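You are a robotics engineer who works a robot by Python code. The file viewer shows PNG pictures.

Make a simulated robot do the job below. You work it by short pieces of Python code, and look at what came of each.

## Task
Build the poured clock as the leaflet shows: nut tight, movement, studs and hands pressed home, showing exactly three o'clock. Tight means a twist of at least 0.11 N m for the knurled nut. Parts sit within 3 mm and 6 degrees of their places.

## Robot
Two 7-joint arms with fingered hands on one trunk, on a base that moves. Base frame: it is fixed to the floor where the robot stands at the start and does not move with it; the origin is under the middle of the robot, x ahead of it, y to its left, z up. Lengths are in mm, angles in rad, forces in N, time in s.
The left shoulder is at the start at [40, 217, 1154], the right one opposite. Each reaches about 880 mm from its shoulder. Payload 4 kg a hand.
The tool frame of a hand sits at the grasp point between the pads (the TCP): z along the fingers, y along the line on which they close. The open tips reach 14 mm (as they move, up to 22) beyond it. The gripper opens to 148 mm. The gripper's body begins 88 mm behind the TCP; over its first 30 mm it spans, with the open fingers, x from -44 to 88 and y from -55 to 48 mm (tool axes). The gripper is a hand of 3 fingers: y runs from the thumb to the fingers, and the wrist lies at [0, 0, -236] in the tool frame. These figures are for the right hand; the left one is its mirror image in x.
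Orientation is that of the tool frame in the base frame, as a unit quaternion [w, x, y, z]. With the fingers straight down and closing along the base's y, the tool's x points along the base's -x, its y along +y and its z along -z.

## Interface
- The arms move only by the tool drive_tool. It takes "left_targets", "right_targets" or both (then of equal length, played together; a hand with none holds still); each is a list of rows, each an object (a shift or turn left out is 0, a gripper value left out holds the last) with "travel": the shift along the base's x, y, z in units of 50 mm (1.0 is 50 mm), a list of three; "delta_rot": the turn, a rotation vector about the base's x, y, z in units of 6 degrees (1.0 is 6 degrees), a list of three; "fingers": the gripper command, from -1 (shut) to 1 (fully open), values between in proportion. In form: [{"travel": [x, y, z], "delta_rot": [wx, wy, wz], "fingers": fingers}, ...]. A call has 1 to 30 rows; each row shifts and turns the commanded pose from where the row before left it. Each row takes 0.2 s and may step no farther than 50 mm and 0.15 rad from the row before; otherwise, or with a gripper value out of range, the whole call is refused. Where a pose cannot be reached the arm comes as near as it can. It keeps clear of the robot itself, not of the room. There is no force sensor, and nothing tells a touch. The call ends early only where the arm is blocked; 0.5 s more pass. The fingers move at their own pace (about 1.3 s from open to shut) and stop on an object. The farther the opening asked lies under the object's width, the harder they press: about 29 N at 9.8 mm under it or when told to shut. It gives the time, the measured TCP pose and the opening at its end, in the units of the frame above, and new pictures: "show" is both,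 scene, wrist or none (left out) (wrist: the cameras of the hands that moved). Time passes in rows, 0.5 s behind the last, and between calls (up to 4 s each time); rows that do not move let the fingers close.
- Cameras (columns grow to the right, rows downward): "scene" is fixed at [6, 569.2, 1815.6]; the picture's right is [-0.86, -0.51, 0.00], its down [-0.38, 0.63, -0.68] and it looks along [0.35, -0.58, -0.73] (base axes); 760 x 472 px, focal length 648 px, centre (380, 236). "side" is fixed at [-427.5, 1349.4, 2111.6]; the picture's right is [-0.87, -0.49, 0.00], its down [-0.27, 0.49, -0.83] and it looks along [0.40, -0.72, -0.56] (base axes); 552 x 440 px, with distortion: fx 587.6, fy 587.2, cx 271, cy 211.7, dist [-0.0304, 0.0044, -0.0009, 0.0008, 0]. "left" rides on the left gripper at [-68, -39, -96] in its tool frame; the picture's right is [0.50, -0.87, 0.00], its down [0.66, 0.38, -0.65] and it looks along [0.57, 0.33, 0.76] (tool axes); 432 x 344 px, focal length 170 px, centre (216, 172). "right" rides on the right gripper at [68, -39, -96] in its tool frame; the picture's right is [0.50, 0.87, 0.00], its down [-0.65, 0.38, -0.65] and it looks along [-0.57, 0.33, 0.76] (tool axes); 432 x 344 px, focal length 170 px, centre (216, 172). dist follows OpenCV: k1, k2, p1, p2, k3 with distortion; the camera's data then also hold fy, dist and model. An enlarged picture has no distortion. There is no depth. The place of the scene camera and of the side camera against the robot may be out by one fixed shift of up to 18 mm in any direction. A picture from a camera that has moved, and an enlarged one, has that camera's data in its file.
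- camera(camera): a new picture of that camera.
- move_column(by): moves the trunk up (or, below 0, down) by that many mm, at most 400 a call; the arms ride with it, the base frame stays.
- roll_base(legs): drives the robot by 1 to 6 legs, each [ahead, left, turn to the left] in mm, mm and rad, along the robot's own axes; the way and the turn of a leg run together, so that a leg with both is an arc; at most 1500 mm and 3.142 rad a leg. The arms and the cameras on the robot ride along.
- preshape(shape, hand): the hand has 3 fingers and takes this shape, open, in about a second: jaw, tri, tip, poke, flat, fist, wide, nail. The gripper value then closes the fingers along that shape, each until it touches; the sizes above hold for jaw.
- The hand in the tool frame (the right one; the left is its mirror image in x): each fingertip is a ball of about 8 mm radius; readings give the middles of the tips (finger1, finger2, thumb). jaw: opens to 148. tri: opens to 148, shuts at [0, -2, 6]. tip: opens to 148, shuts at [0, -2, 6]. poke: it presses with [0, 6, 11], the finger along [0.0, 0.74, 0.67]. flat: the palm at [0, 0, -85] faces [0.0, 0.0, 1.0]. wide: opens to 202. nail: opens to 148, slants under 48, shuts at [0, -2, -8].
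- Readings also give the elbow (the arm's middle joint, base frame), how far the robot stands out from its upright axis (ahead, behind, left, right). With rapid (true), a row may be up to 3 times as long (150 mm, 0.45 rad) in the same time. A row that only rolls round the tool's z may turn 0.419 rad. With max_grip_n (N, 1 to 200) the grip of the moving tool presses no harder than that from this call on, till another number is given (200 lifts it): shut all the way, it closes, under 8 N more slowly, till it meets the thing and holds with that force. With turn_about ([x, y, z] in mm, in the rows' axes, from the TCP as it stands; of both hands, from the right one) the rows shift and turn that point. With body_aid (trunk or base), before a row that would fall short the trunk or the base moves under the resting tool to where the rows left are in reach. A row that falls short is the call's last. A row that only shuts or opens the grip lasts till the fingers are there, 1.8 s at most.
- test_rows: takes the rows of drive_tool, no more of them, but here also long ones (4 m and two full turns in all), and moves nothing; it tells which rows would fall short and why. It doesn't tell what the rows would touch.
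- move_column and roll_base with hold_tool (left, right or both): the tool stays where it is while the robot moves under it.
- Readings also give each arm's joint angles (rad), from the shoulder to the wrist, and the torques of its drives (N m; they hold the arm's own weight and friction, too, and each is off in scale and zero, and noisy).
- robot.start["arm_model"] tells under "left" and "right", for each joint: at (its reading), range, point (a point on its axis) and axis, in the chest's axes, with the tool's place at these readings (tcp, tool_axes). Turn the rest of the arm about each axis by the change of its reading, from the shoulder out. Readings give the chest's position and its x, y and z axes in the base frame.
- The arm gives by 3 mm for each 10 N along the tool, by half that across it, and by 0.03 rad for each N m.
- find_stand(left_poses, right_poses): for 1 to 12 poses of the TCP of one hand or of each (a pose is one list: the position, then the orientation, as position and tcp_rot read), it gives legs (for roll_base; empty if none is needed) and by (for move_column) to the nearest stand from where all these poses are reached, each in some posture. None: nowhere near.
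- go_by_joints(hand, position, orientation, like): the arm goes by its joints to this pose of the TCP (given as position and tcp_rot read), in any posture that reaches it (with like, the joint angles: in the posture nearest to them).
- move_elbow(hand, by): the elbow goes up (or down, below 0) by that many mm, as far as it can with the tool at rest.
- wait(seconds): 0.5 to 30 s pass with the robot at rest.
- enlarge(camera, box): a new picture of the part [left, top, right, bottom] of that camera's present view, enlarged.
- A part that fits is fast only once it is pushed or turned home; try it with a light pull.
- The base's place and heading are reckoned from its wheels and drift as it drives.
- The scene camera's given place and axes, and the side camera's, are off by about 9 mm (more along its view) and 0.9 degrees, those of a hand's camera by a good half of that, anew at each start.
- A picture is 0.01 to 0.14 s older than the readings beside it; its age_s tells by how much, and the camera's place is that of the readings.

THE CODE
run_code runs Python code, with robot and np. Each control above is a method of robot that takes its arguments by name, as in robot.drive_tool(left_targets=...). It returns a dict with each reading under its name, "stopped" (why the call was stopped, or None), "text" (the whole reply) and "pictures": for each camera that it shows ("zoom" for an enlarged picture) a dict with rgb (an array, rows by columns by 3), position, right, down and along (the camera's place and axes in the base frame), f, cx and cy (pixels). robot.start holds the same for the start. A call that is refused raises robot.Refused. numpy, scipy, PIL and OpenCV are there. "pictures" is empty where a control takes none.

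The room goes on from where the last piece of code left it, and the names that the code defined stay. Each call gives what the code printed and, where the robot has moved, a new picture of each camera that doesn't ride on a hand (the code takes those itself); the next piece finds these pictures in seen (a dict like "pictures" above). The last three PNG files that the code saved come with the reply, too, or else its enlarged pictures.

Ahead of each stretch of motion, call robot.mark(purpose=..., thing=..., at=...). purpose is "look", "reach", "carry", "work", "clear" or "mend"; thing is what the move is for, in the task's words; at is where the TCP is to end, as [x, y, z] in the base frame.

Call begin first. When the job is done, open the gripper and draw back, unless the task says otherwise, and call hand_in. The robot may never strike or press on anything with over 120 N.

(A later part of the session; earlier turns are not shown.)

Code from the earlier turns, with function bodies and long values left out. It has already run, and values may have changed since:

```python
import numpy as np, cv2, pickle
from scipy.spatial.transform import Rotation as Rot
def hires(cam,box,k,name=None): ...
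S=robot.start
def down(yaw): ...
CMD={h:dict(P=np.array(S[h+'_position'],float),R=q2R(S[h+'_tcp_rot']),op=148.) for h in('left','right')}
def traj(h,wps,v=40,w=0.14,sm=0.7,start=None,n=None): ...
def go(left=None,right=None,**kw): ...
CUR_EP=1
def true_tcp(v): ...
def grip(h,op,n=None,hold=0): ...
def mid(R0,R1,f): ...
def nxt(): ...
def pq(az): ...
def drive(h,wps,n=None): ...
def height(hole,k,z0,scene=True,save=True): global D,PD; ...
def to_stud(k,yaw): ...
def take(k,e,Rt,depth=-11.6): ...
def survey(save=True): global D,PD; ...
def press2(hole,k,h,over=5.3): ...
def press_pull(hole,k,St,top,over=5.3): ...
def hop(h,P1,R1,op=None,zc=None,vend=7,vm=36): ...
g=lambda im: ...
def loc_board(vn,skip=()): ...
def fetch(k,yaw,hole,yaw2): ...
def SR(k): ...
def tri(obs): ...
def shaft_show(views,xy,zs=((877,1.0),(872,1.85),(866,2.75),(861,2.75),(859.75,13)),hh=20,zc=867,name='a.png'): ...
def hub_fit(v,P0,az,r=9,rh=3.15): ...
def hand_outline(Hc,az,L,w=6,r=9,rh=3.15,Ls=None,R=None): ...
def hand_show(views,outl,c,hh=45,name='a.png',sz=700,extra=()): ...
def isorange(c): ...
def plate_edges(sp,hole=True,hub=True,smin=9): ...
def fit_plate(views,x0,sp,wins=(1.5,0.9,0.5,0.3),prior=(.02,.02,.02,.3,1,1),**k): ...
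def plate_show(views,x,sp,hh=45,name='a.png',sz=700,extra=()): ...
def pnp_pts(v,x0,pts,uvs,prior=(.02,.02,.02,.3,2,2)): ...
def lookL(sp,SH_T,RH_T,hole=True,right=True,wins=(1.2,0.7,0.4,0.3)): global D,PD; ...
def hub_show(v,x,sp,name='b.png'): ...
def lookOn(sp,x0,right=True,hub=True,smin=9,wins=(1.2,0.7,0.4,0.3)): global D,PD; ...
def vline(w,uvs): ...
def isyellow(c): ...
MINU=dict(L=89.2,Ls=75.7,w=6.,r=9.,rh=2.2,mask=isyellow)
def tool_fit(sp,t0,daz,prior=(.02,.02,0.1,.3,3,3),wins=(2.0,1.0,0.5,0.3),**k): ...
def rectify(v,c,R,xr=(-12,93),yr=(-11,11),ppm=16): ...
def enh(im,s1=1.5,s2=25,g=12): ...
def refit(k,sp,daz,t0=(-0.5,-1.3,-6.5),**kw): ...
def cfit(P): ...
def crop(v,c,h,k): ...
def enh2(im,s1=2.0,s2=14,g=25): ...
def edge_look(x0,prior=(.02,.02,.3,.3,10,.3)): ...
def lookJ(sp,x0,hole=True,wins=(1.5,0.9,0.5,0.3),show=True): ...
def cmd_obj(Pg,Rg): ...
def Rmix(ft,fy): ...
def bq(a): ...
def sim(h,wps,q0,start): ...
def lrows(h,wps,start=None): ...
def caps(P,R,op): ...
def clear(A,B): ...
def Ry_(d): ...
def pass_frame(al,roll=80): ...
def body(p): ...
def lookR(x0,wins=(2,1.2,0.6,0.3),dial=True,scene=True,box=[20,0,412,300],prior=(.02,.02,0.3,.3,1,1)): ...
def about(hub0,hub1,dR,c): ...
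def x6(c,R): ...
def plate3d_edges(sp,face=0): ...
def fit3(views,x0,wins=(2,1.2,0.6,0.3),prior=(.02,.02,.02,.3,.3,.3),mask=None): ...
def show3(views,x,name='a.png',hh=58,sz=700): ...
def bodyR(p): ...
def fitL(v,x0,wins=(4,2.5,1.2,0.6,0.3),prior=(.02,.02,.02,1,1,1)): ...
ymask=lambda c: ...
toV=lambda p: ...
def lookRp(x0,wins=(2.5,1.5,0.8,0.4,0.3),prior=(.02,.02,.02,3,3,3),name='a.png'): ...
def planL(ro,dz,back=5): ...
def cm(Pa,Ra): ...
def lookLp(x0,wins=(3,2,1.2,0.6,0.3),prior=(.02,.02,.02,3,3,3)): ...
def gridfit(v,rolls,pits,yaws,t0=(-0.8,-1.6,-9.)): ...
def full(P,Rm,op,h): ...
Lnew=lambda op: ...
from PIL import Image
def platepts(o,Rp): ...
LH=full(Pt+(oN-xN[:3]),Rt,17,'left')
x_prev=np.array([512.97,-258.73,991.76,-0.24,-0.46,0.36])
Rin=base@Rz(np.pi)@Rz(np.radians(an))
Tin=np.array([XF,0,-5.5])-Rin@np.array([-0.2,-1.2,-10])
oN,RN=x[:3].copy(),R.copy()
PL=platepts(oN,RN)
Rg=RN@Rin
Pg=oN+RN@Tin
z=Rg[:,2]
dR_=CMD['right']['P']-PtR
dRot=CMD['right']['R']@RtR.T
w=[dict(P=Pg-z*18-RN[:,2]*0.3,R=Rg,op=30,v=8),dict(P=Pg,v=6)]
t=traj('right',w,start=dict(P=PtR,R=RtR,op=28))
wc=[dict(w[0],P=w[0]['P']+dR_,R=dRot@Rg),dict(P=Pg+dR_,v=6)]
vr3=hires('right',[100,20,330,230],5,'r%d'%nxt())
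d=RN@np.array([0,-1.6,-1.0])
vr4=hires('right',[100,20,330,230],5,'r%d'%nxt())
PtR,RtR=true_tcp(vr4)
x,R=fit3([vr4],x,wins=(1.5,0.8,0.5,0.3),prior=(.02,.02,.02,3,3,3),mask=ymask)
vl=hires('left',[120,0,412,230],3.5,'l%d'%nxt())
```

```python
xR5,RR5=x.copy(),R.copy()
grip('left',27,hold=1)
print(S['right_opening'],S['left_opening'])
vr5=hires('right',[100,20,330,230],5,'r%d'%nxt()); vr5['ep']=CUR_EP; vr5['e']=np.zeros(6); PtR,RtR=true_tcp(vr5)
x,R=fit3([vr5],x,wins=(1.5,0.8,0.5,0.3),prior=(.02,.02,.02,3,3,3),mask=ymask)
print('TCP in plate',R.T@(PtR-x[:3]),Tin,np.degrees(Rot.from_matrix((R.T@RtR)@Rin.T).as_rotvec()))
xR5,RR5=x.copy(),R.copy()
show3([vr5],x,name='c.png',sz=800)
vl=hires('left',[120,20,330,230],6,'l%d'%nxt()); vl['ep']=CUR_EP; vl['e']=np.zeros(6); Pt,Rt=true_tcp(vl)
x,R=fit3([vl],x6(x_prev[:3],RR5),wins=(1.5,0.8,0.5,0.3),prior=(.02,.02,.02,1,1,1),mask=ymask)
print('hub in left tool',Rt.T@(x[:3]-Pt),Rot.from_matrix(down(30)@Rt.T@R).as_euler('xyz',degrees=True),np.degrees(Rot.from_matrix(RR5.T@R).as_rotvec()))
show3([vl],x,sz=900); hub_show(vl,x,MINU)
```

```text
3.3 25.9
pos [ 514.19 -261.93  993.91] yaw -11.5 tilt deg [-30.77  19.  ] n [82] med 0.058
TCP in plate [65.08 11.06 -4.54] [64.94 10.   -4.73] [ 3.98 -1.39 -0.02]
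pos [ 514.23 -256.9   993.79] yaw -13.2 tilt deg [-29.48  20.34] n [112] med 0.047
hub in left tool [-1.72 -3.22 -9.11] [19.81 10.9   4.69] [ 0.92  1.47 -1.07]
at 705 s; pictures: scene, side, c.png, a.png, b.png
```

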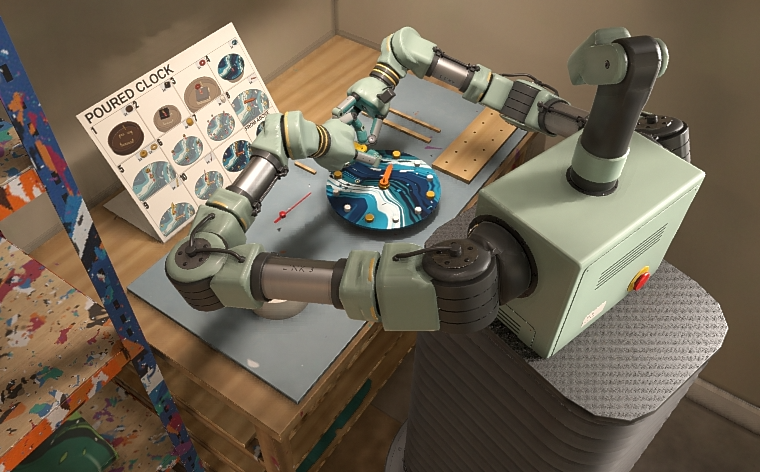

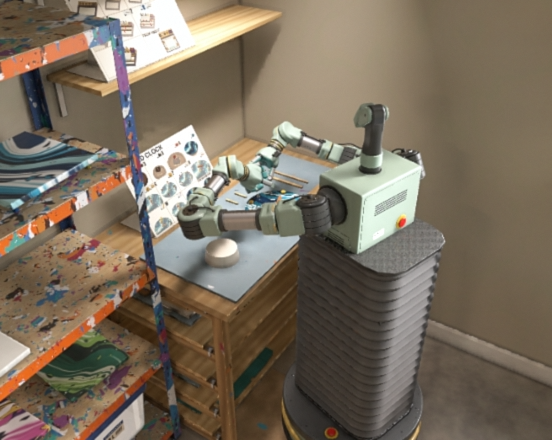

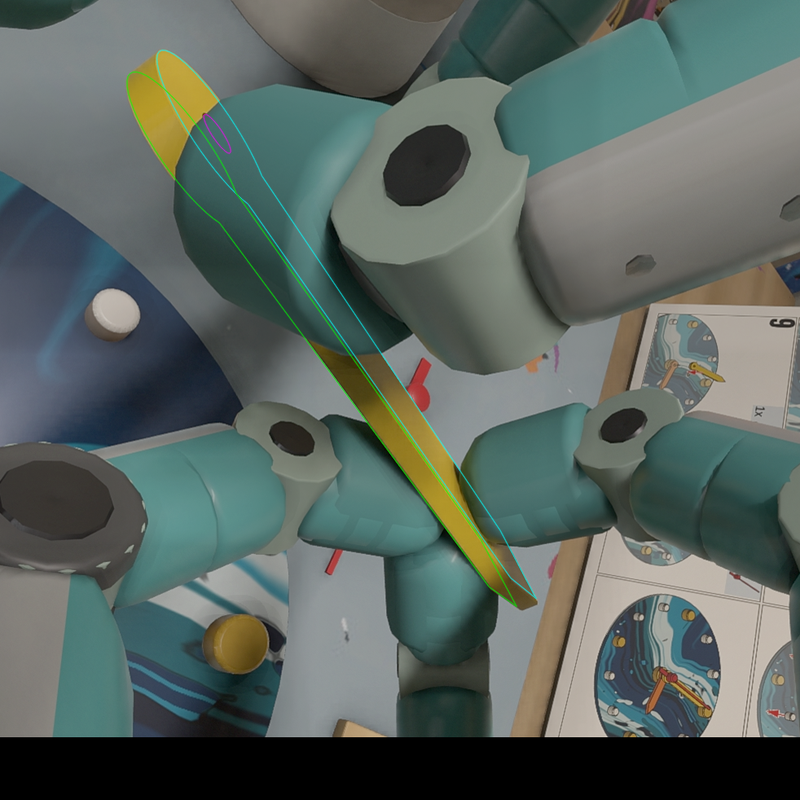

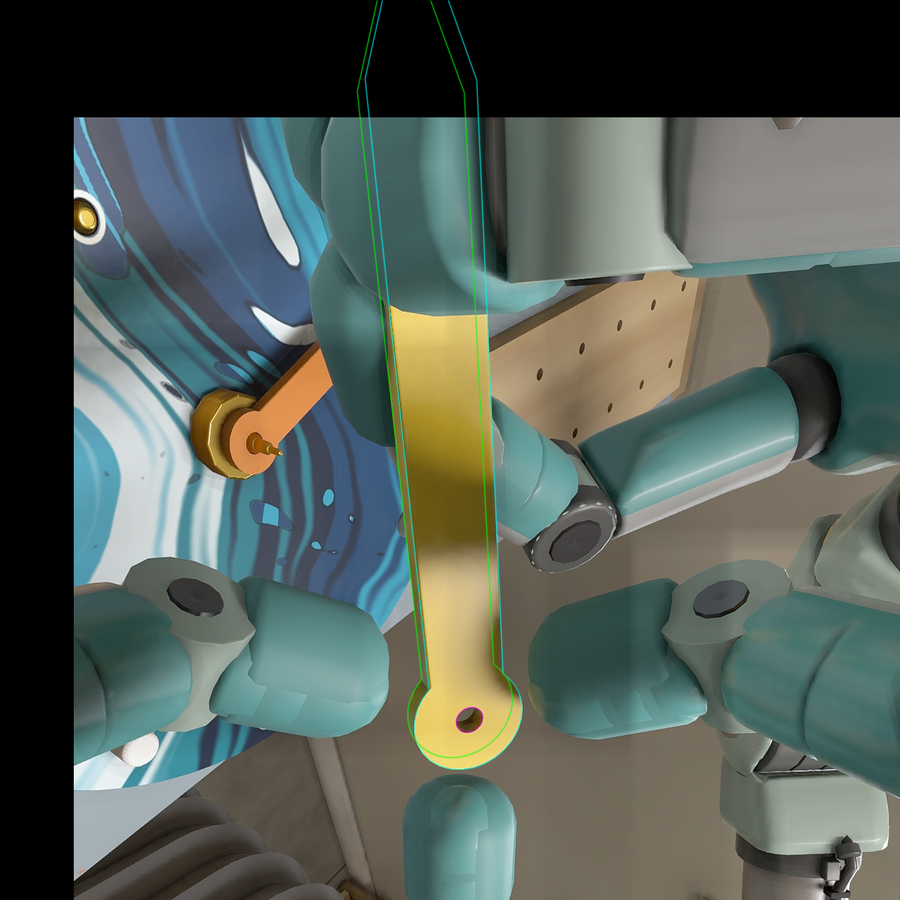

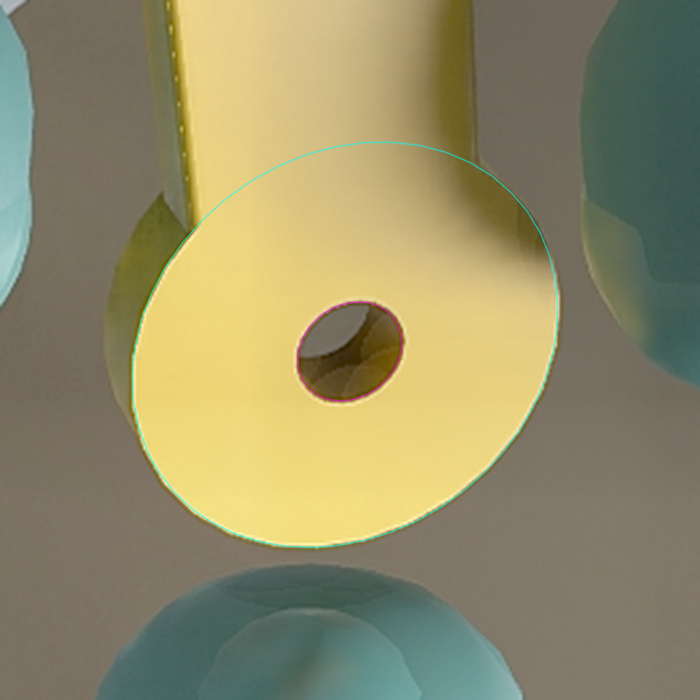

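```python
xN,RN=x.copy(),R.copy(); oL=xN[:3]
PL=platepts(oL,RN)
off=oL-xR5[:3]; RH=full(PtR+off,RtR,4,'right')
HT=np.array([-0.8,-1.6,-9.3])
print('Ry test',Ry_(-6)@np.array([1,0,0.]))
for ya,pi_ in ((34,-6),(30,-6),(34,0),(40,-6)):
    Rg=RN@Ry_(pi_)@down(ya); Pg=oL-Rg@HT
    w=[dict(P=oL-mid(Rt,Rg,0.5)@(HT+[0,0,2]),R=mid(Rt,Rg,0.5),op=28,v=8),dict(P=Pg,R=Rg,op=28,v=8)]
    t,out,worst,zmin=sim('left',w,S['left_joint angles'],dict(P=Pt,R=Rt,op=27))
    print(ya,pi_,len(t),'margin %.2f'%worst,[round(clear(full(p['P'],p['R'],p['op'],'left'),PL),1) for p in t],[round(clear(full(p['P'],p['R'],p['op'],'left'),RH)) for p in t])
    A=full(Pg,Rg,28,'left'); dd=np.linalg.norm(A[0][:,None]-RH[0][None],axis=2)-A[1][:,None]-RH[1][None]; i,j=np.unravel_index(dd.argmin(),dd.shape); print('  nearest',i,j,len(A[0]),RN.T@(A[0][i]-oL),RN.T@(RH[0][j]-oL))
    print('  right opening 22:',clear(full(Pg,Rg,14,'left'),full(PtR+off,RtR,22,'right')))
```

```text
Ry test [0.99 0.   0.1 ]
34 -6 5 margin 0.60 [np.float64(3.8), np.float64(4.3), np.float64(4.1), np.float64(3.7), np.float64(3.5)] [24, 22, 19, 17, 16]
  nearest 80 21 95 [ 26.56 -47.21  42.71] [ 63.86 -43.03  39.12]
  right opening 22: 19.007869865854406
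30 -6 5 margin 0.61 [np.float64(3.8), np.float64(4.3), np.float64(4.1), np.float64(3.6), np.float64(3.4)] [24, 21, 17, 14, 13]
  nearest 80 93 95 [ 23.21 -49.24  42.36] [ -2.64 -86.98  27.76]
  right opening 22: 16.199370171985713
34 0 5 margin 0.61 [np.float64(3.8), np.float64(4.2), np.float64(4.0), np.float64(3.4), np.float64(3.2)] [24, 22, 17, 13, 11]
  nearest 80 22 95 [ 30.88 -47.21  39.7 ] [ 63.99 -46.88  38.01]
  right opening 22: 15.32690609890171
40 -6 5 margin 0.60 [np.float64(3.8), np.float64(4.3), np.float64(4.2), np.float64(3.0), np.float64(2.4)] [24, 23, 17, 13, 11]
  nearest 80 21 95 [ 31.3  -43.72  43.21] [ 63.86 -43.03  39.12]
  right opening 22: 14.93172851768762
at 705 s; pictures: none, as the robot has not moved
```

```python
Rg=RN@Ry_(-6)@down(34); Pg=oL-Rg@HT
dL_=CMD['left']['P']-Pt; dRl=CMD['left']['R']@Rt.T; print(dL_,np.degrees(Rot.from_matrix(dRl).as_rotvec()))
Rm_=mid(Rt,Rg,0.5)
w=[dict(P=oL-Rm_@(HT+[0,0,1.5])+dL_,R=dRl@Rm_,op=28,v=6,w=0.09),dict(P=Pg+dL_,R=dRl@Rg,op=28,v=6,w=0.09)]
t=traj('left',w); print(len(t))
robot.mark(purpose='mend',thing='minute hand',at=(Pg+dL_).tolist())
go(left=t)
def lookLq(x0,wins=(2,1.2,0.8,0.5,0.3),prior=(.02,.02,.02,1,1,1)):
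    vl=hires('left',[120,20,330,230],6,'l%d'%nxt()); vl['ep']=CUR_EP; vl['e']=np.zeros(6); Pt,Rt=true_tcp(vl)
    x,R=fit3([vl],x0,wins=wins,prior=prior,mask=ymask)
    print('hub in left tool',Rt.T@(x[:3]-Pt),'r,p,y',Rot.from_matrix(down(30)@Rt.T@R).as_euler('xyz',degrees=True),'moved',x[:3]-x0[:3])
    show3([vl],x,sz=900); hub_show(vl,x,MINU); return vl,x,R,Pt,Rt
vl,x,R,Pt,Rt=lookLq(xN)
vr6=hires('right',[100,20,330,230],5,'r%d'%nxt()); vr6['ep']=CUR_EP; vr6['e']=np.zeros(6); PtR,RtR=true_tcp(vr6)
xr,Rr=fit3([vr6],xR5,wins=(1.5,0.8,0.5,0.3),prior=(.02,.02,.02,3,3,3),mask=ymask)
print('right TCP in plate',Rr.T@(PtR-xr[:3]),S['right_opening']); show3([vr6],xr,name='c.png',sz=800)
```

```text
[-0.32 -1.96 -1.81] [ 0.05 -0.1  -0.16]
6
pos [ 516.08 -257.46  993.59] yaw -12.6 tilt deg [-29.91  19.94] n [112] med 0.037
hub in left tool [-0.66 -3.02 -9.48] r,p,y [-0.16  5.53 -3.73] moved [ 1.86 -0.56 -0.2 ]
pos [ 514.2  -261.36  993.04] yaw -12.3 tilt deg [-29.54  18.54] n [89] med 0.024
right TCP in plate [64.95 10.79 -4.75] 3.3
at 707 s; pictures: scene, side, a.png, b.png, c.png
```

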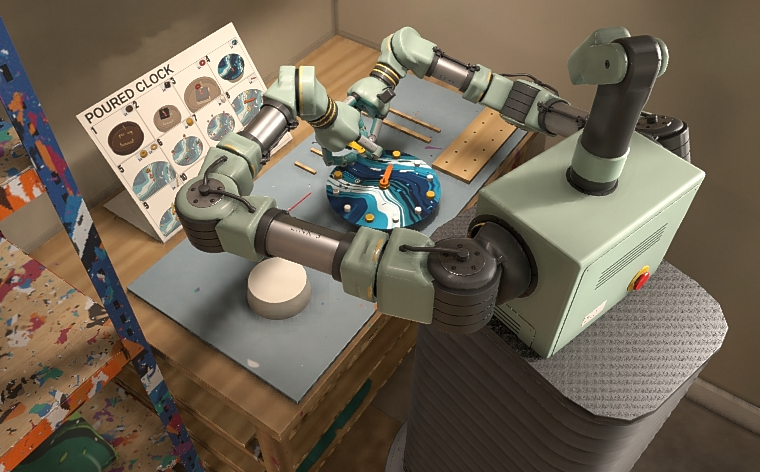

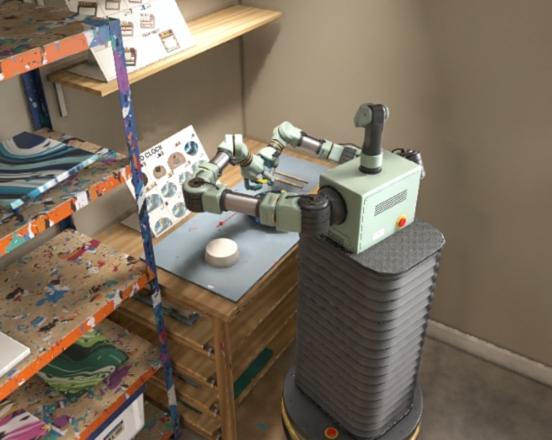

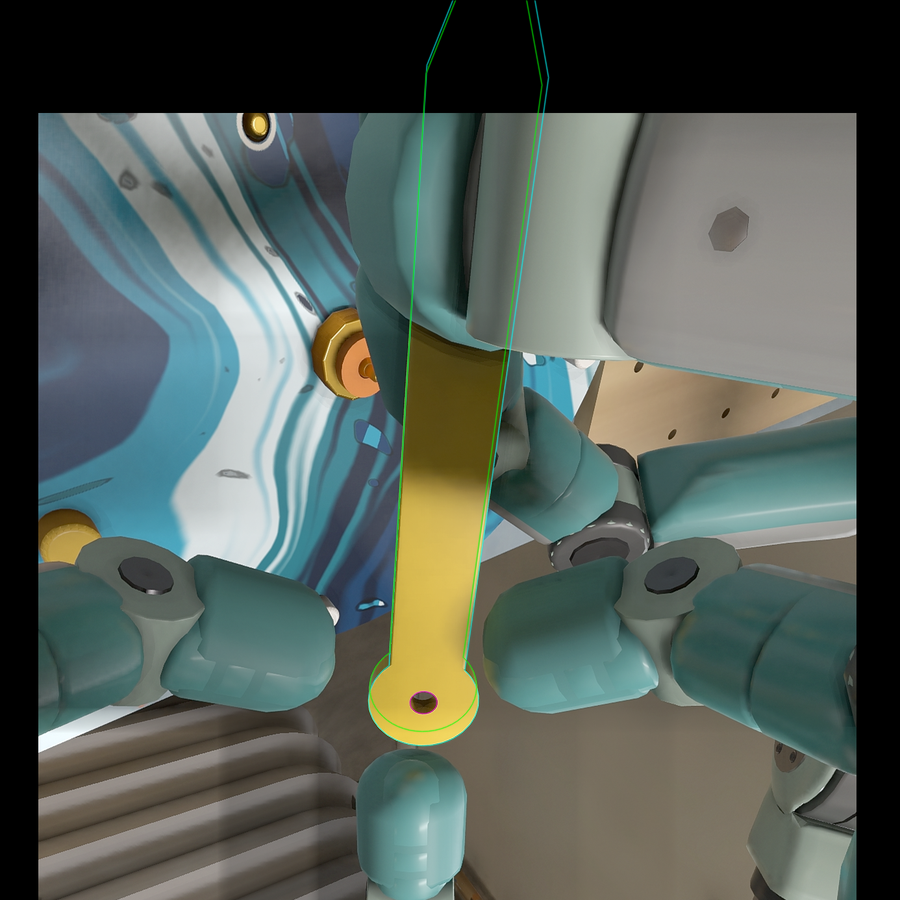

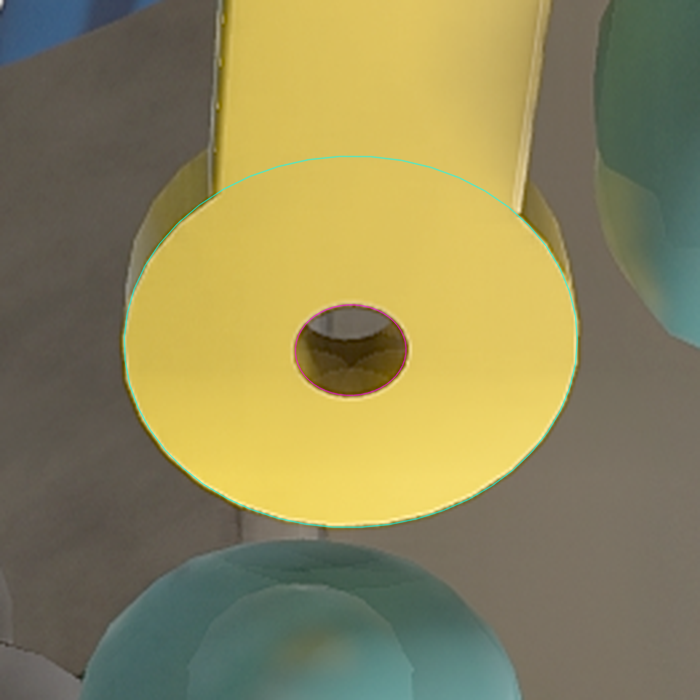

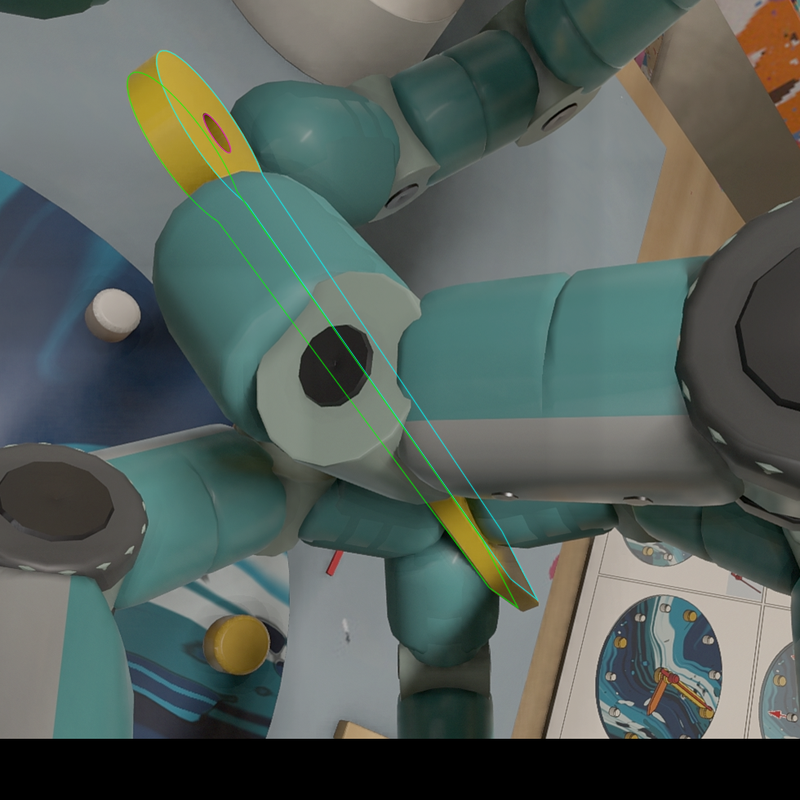

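```python
xN,RN=x.copy(),R.copy()
e=Rt.T@(x[:3]-Pt)-np.array([-0.8,-1.6,-9.6]); print(e)
drive('left',[dict(P=CMD['left']['P']+Rt@e,R=CMD['left']['R'],op=24)])
grip('left',0,n=5,hold=2)
print(S['left_opening'],S['right_opening'])
vl,x,R,Pt,Rt=lookLq(xN)
vr6=hires('right',[100,20,330,230],5,'r%d'%nxt()); vr6['ep']=CUR_EP; vr6['e']=np.zeros(6); PtR,RtR=true_tcp(vr6)
xr,Rr=fit3([vr6],xr,wins=(1.5,0.8,0.5,0.3),prior=(.02,.02,.02,3,3,3),mask=ymask)
print('right TCP in plate',Rr.T@(PtR-xr[:3]),S['right_opening']); show3([vr6],xr,name='c.png',sz=800)
```

```text
[ 0.14 -1.42  0.12]
14.2 3.3
pos [ 514.26 -258.6   991.83] yaw -12.9 tilt deg [-29.45  18.06] n [80] med 0.026
hub in left tool [-1.46 -0.71 -7.72] r,p,y [ 0.83  3.98 -4.27] moved [-1.82 -1.14 -1.76]
pos [ 513.68 -262.44  992.23] yaw -11.6 tilt deg [-30.69  17.44] n [62] med 0.024
right TCP in plate [64.98 11.17 -4.68] 3.3
at 708 s; pictures: scene, side, a.png, b.png, c.png
```

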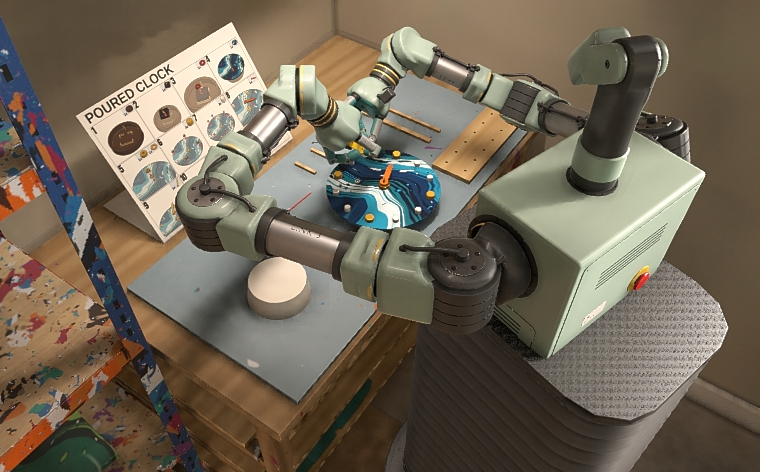

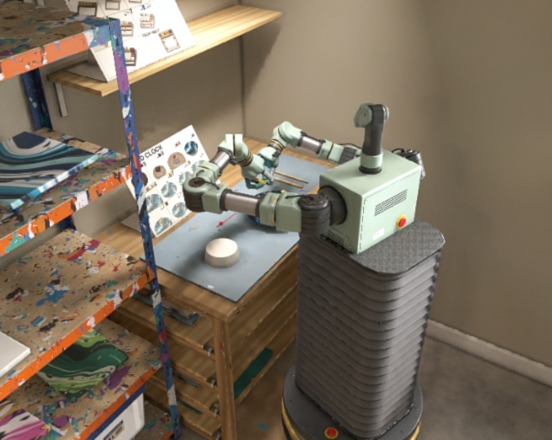

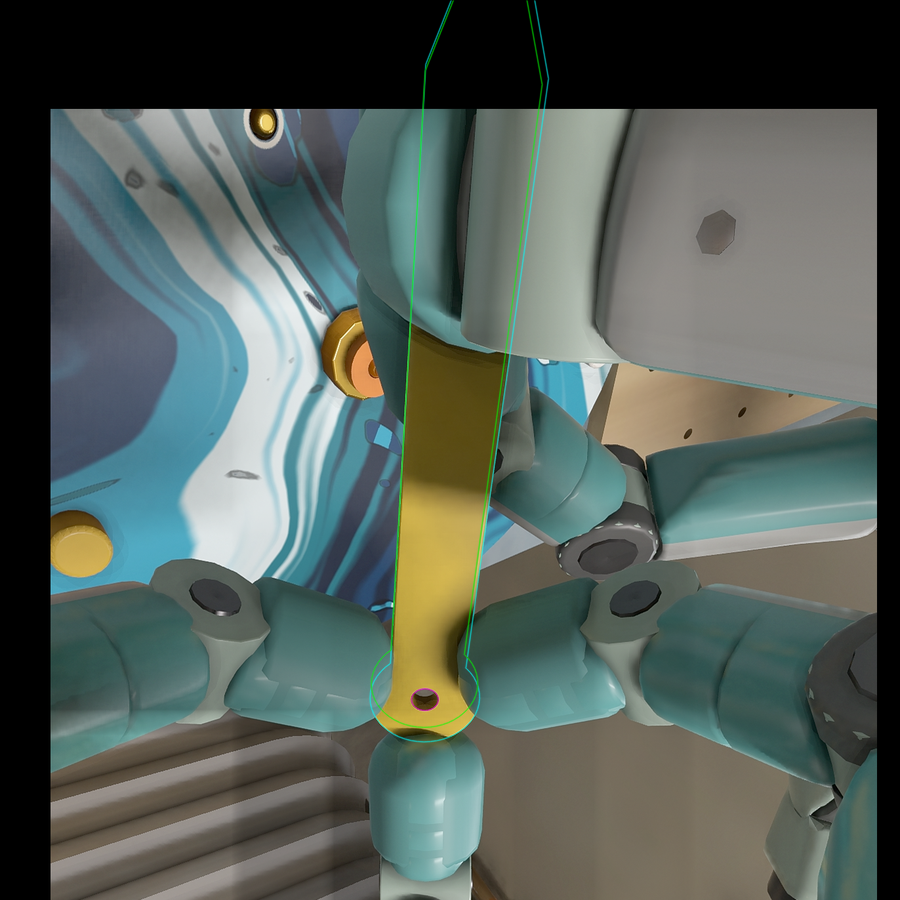

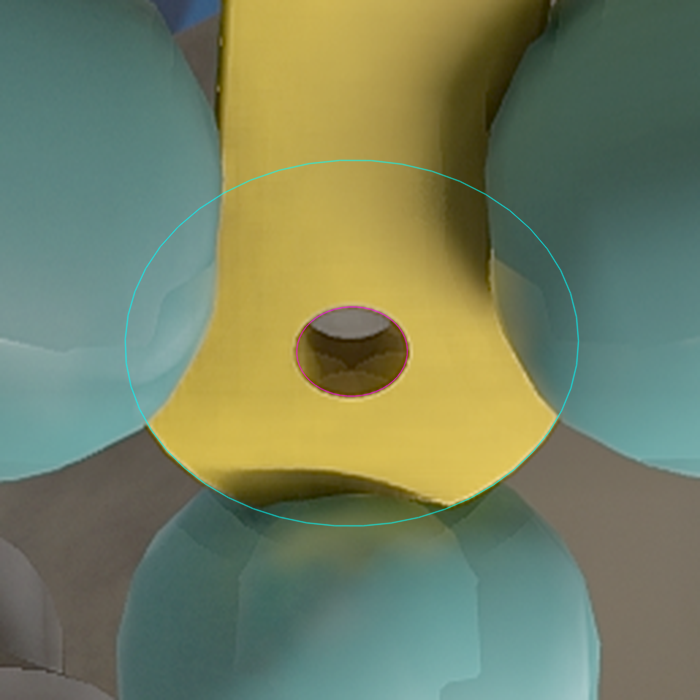

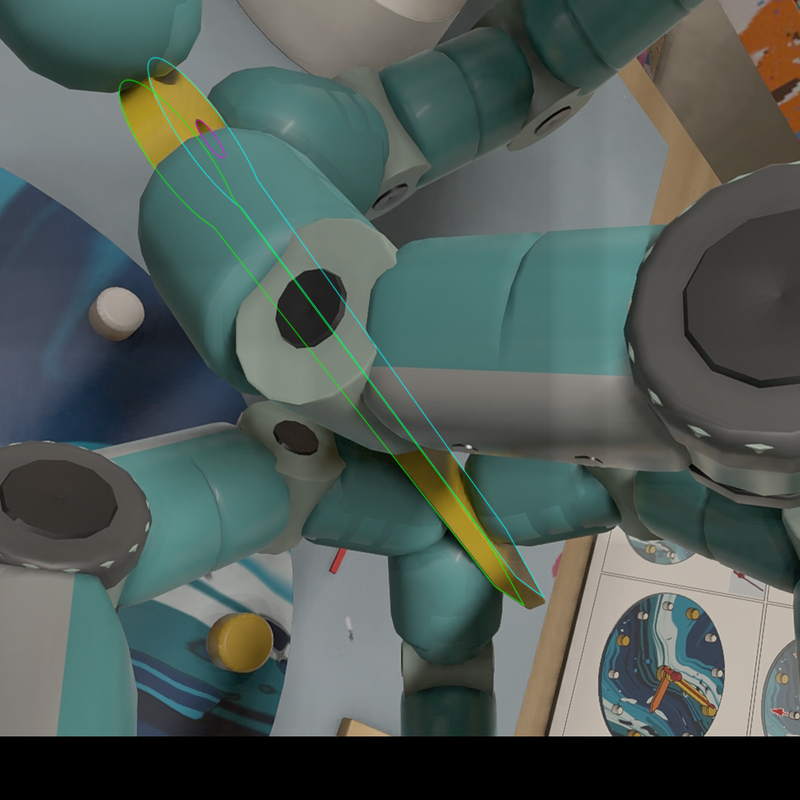

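```python
grip('left',23)
dd=Rt@np.array([-0.2,0.3,2.6])
drive('left',[dict(P=CMD['left']['P']+dd,R=CMD['left']['R'],op=23)])
vl,x,R,Pt,Rt=lookLq(xN)
print(S['left_opening'],[k for k in S if 'left' in k])
```

```text
pos [ 514.83 -257.19  991.77] yaw -12.9 tilt deg [-29.85  19.75] n [107] med 0.028
hub in left tool [ -1.41  -1.98 -12.76] r,p,y [ 0.    5.45 -3.86] moved [-1.25  0.28 -1.82]
21.7 ['left_position', 'left_tcp_rot', 'left_opening', 'left_shape', 'left_fingertips', 'left_joint angles', 'left_joint torques', 'left_elbow', "left joints allow a turn about the tool's z of", 'trunk travel left (down, up)']
at 710 s; pictures: scene, side, a.png, b.png
```

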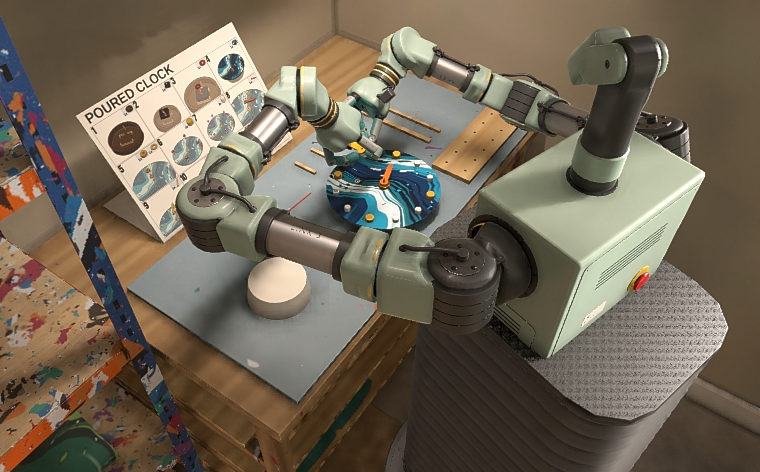

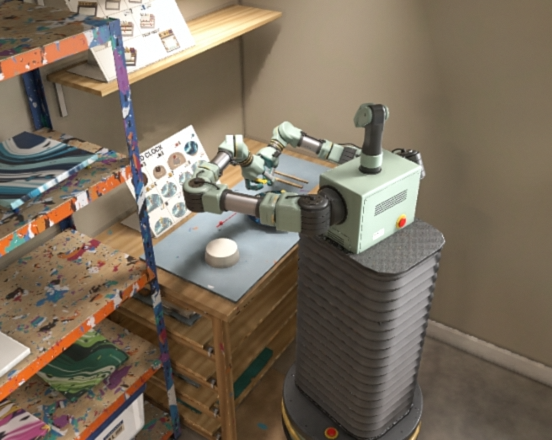

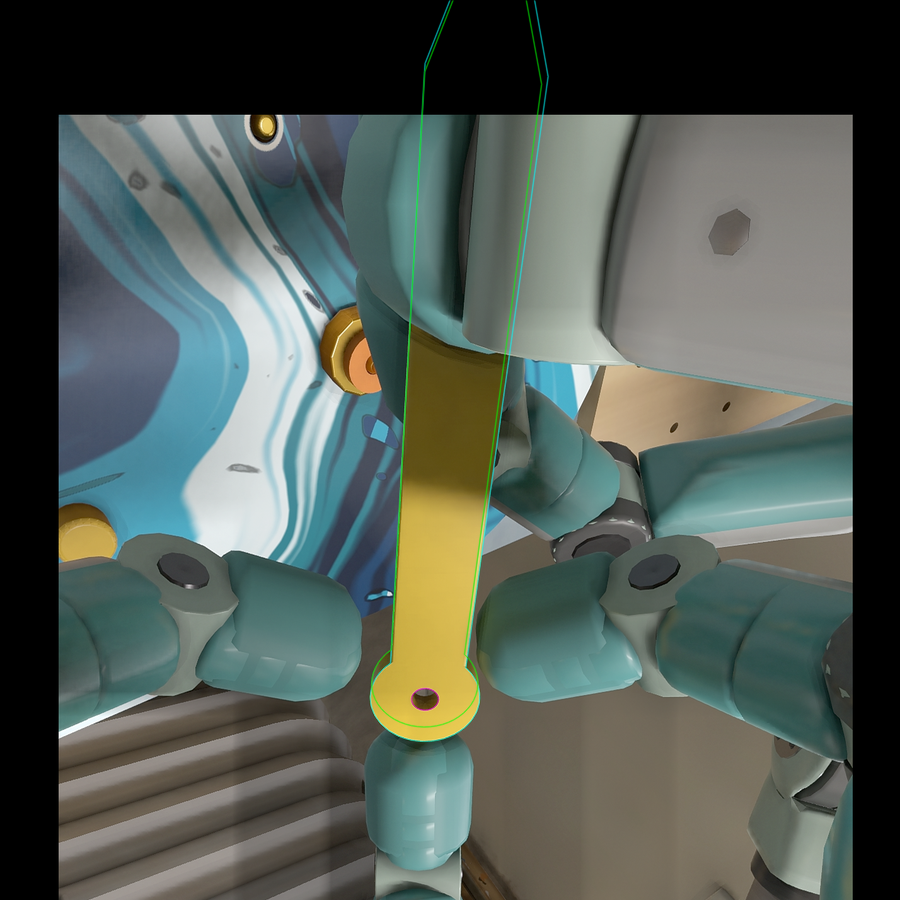

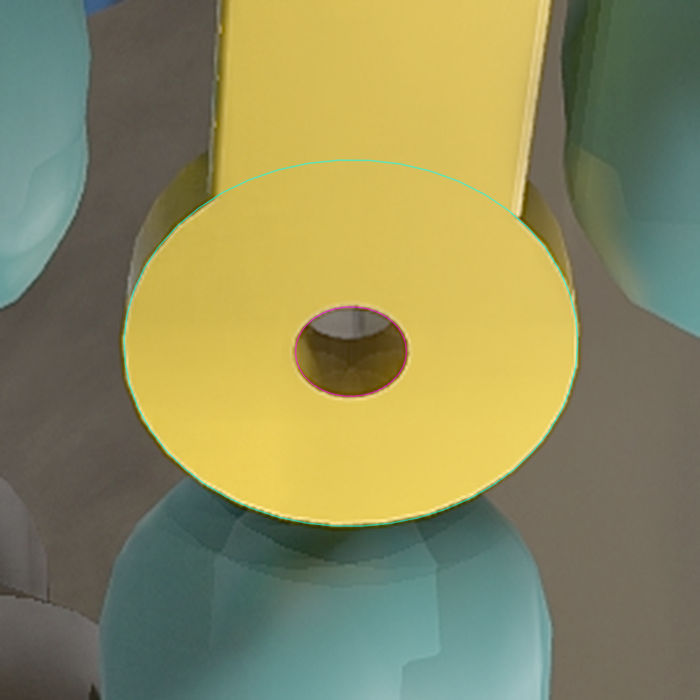

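```python
xN,RN=x.copy(),R.copy()
grip('left',0,n=5,hold=2)
print(S['left_opening'],S['right_opening'])
vl,x,R,Pt,Rt=lookLq(xN)
vr6=hires('right',[100,20,330,230],5,'r%d'%nxt()); vr6['ep']=CUR_EP; vr6['e']=np.zeros(6); PtR,RtR=true_tcp(vr6)
xr,Rr=fit3([vr6],xr,wins=(1.5,0.8,0.5,0.3),prior=(.02,.02,.02,3,3,3),mask=ymask)
print('right TCP in plate',Rr.T@(PtR-xr[:3]),S['right_opening']); show3([vr6],xr,name='c.png',sz=800)
```

```text
13.9 3.3
pos [ 515.2  -256.19  991.59] yaw -13.6 tilt deg [-29.32  20.  ] n [90] med 0.027
hub in left tool [ -2.25  -0.74 -12.96] r,p,y [ 0.39  5.81 -4.48] moved [ 0.37  1.   -0.18]
pos [ 512.48 -261.71  991.76] yaw -12.7 tilt deg [-36.12  18.21] n [43] med 0.053
right TCP in plate [65.82 12.73 -3.46] 3.3
at 711 s; pictures: scene, side, a.png, b.png, c.png
```

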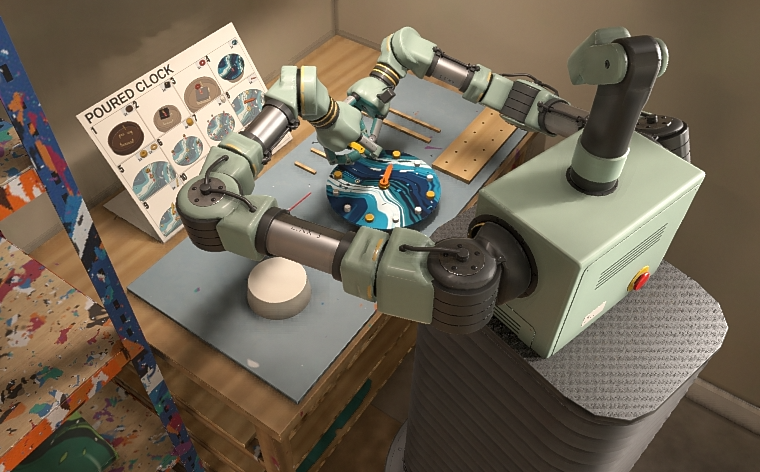

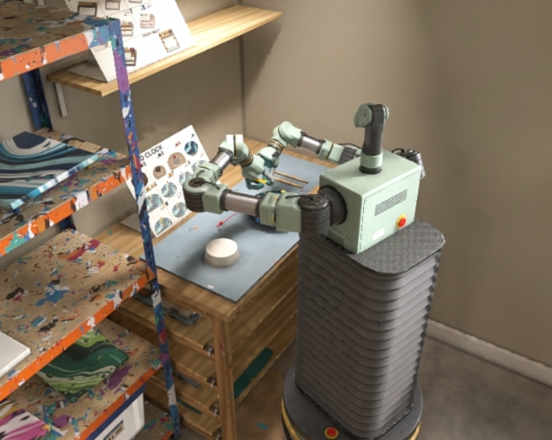

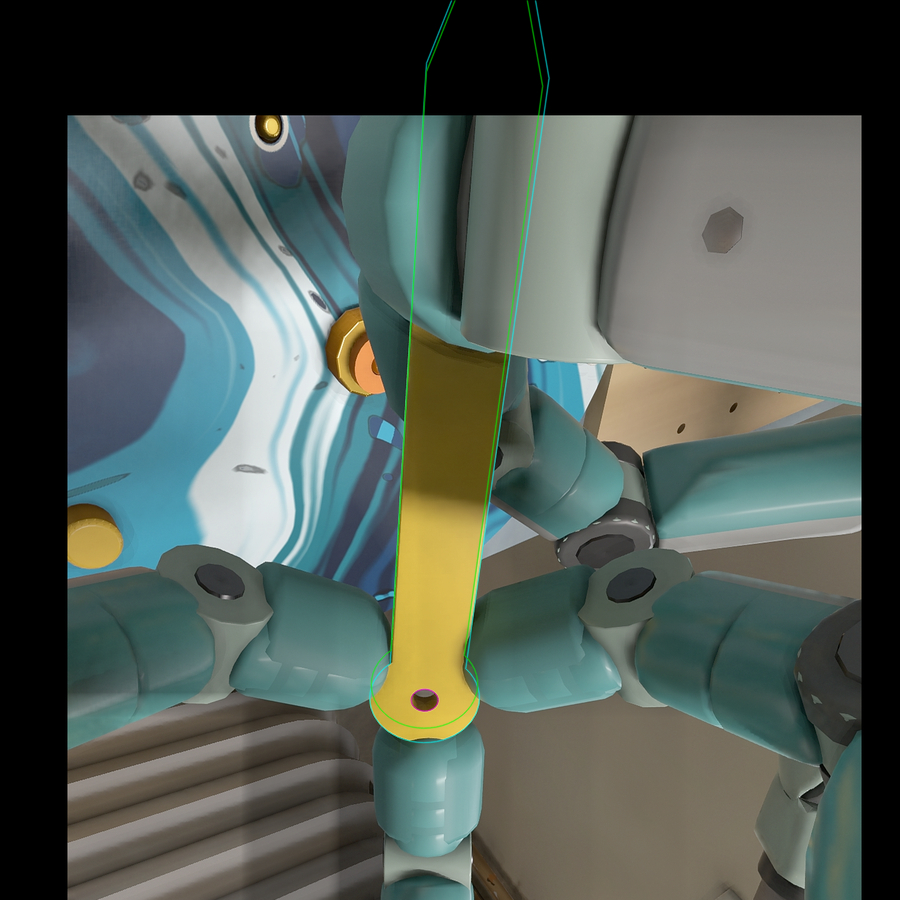

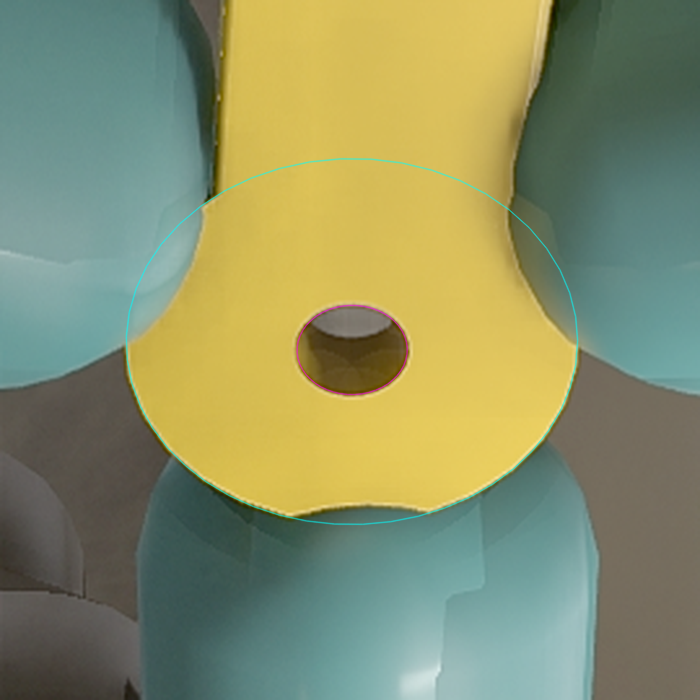

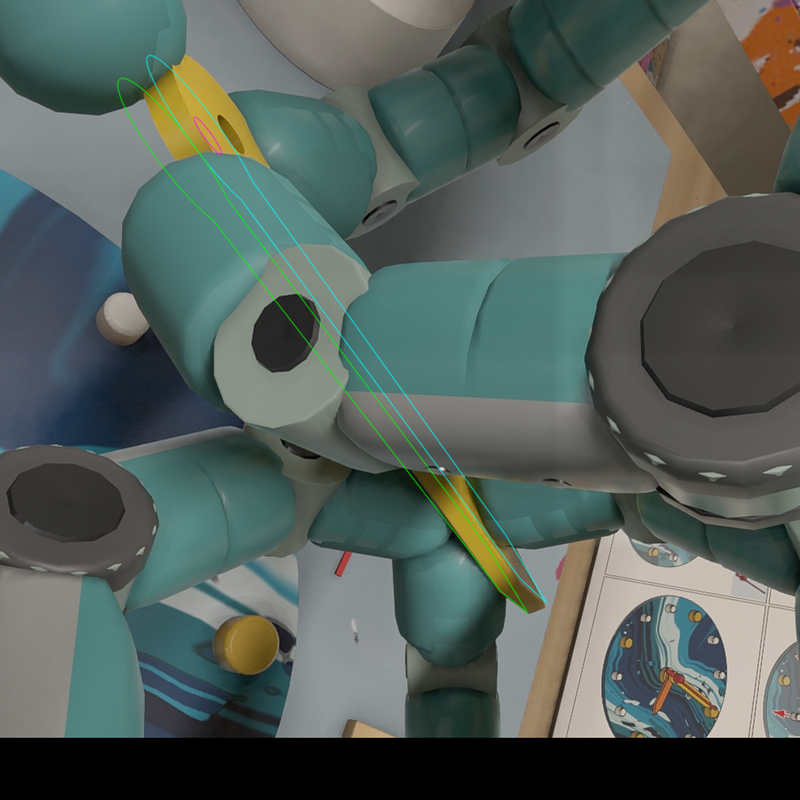

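```python
xN,RN=x.copy(),R.copy()
zR=CMD['right']['R'][:,2]
robot.mark(purpose='clear',thing='minute hand',at=(CMD['right']['P']-zR*30).tolist())
grip('right',26)
vl,x,R,Pt,Rt=lookLq(xN)
print(S['left_opening'],S['right_opening'])
vr6=hires('right',[100,20,330,230],4); Image.fromarray(vr6['rgb']).save('c.png')
```

```text
pos [ 515.06 -256.15  991.91] yaw -16.4 tilt deg [-29.15  18.74] n [87] med 0.019
hub in left tool [ -2.02  -0.77 -13.2 ] r,p,y [ 0.62  4.72 -7.56] moved [-0.14  0.03  0.31]
13.9 24.8
at 712 s; pictures: scene, side, a.png, b.png, c.png
```

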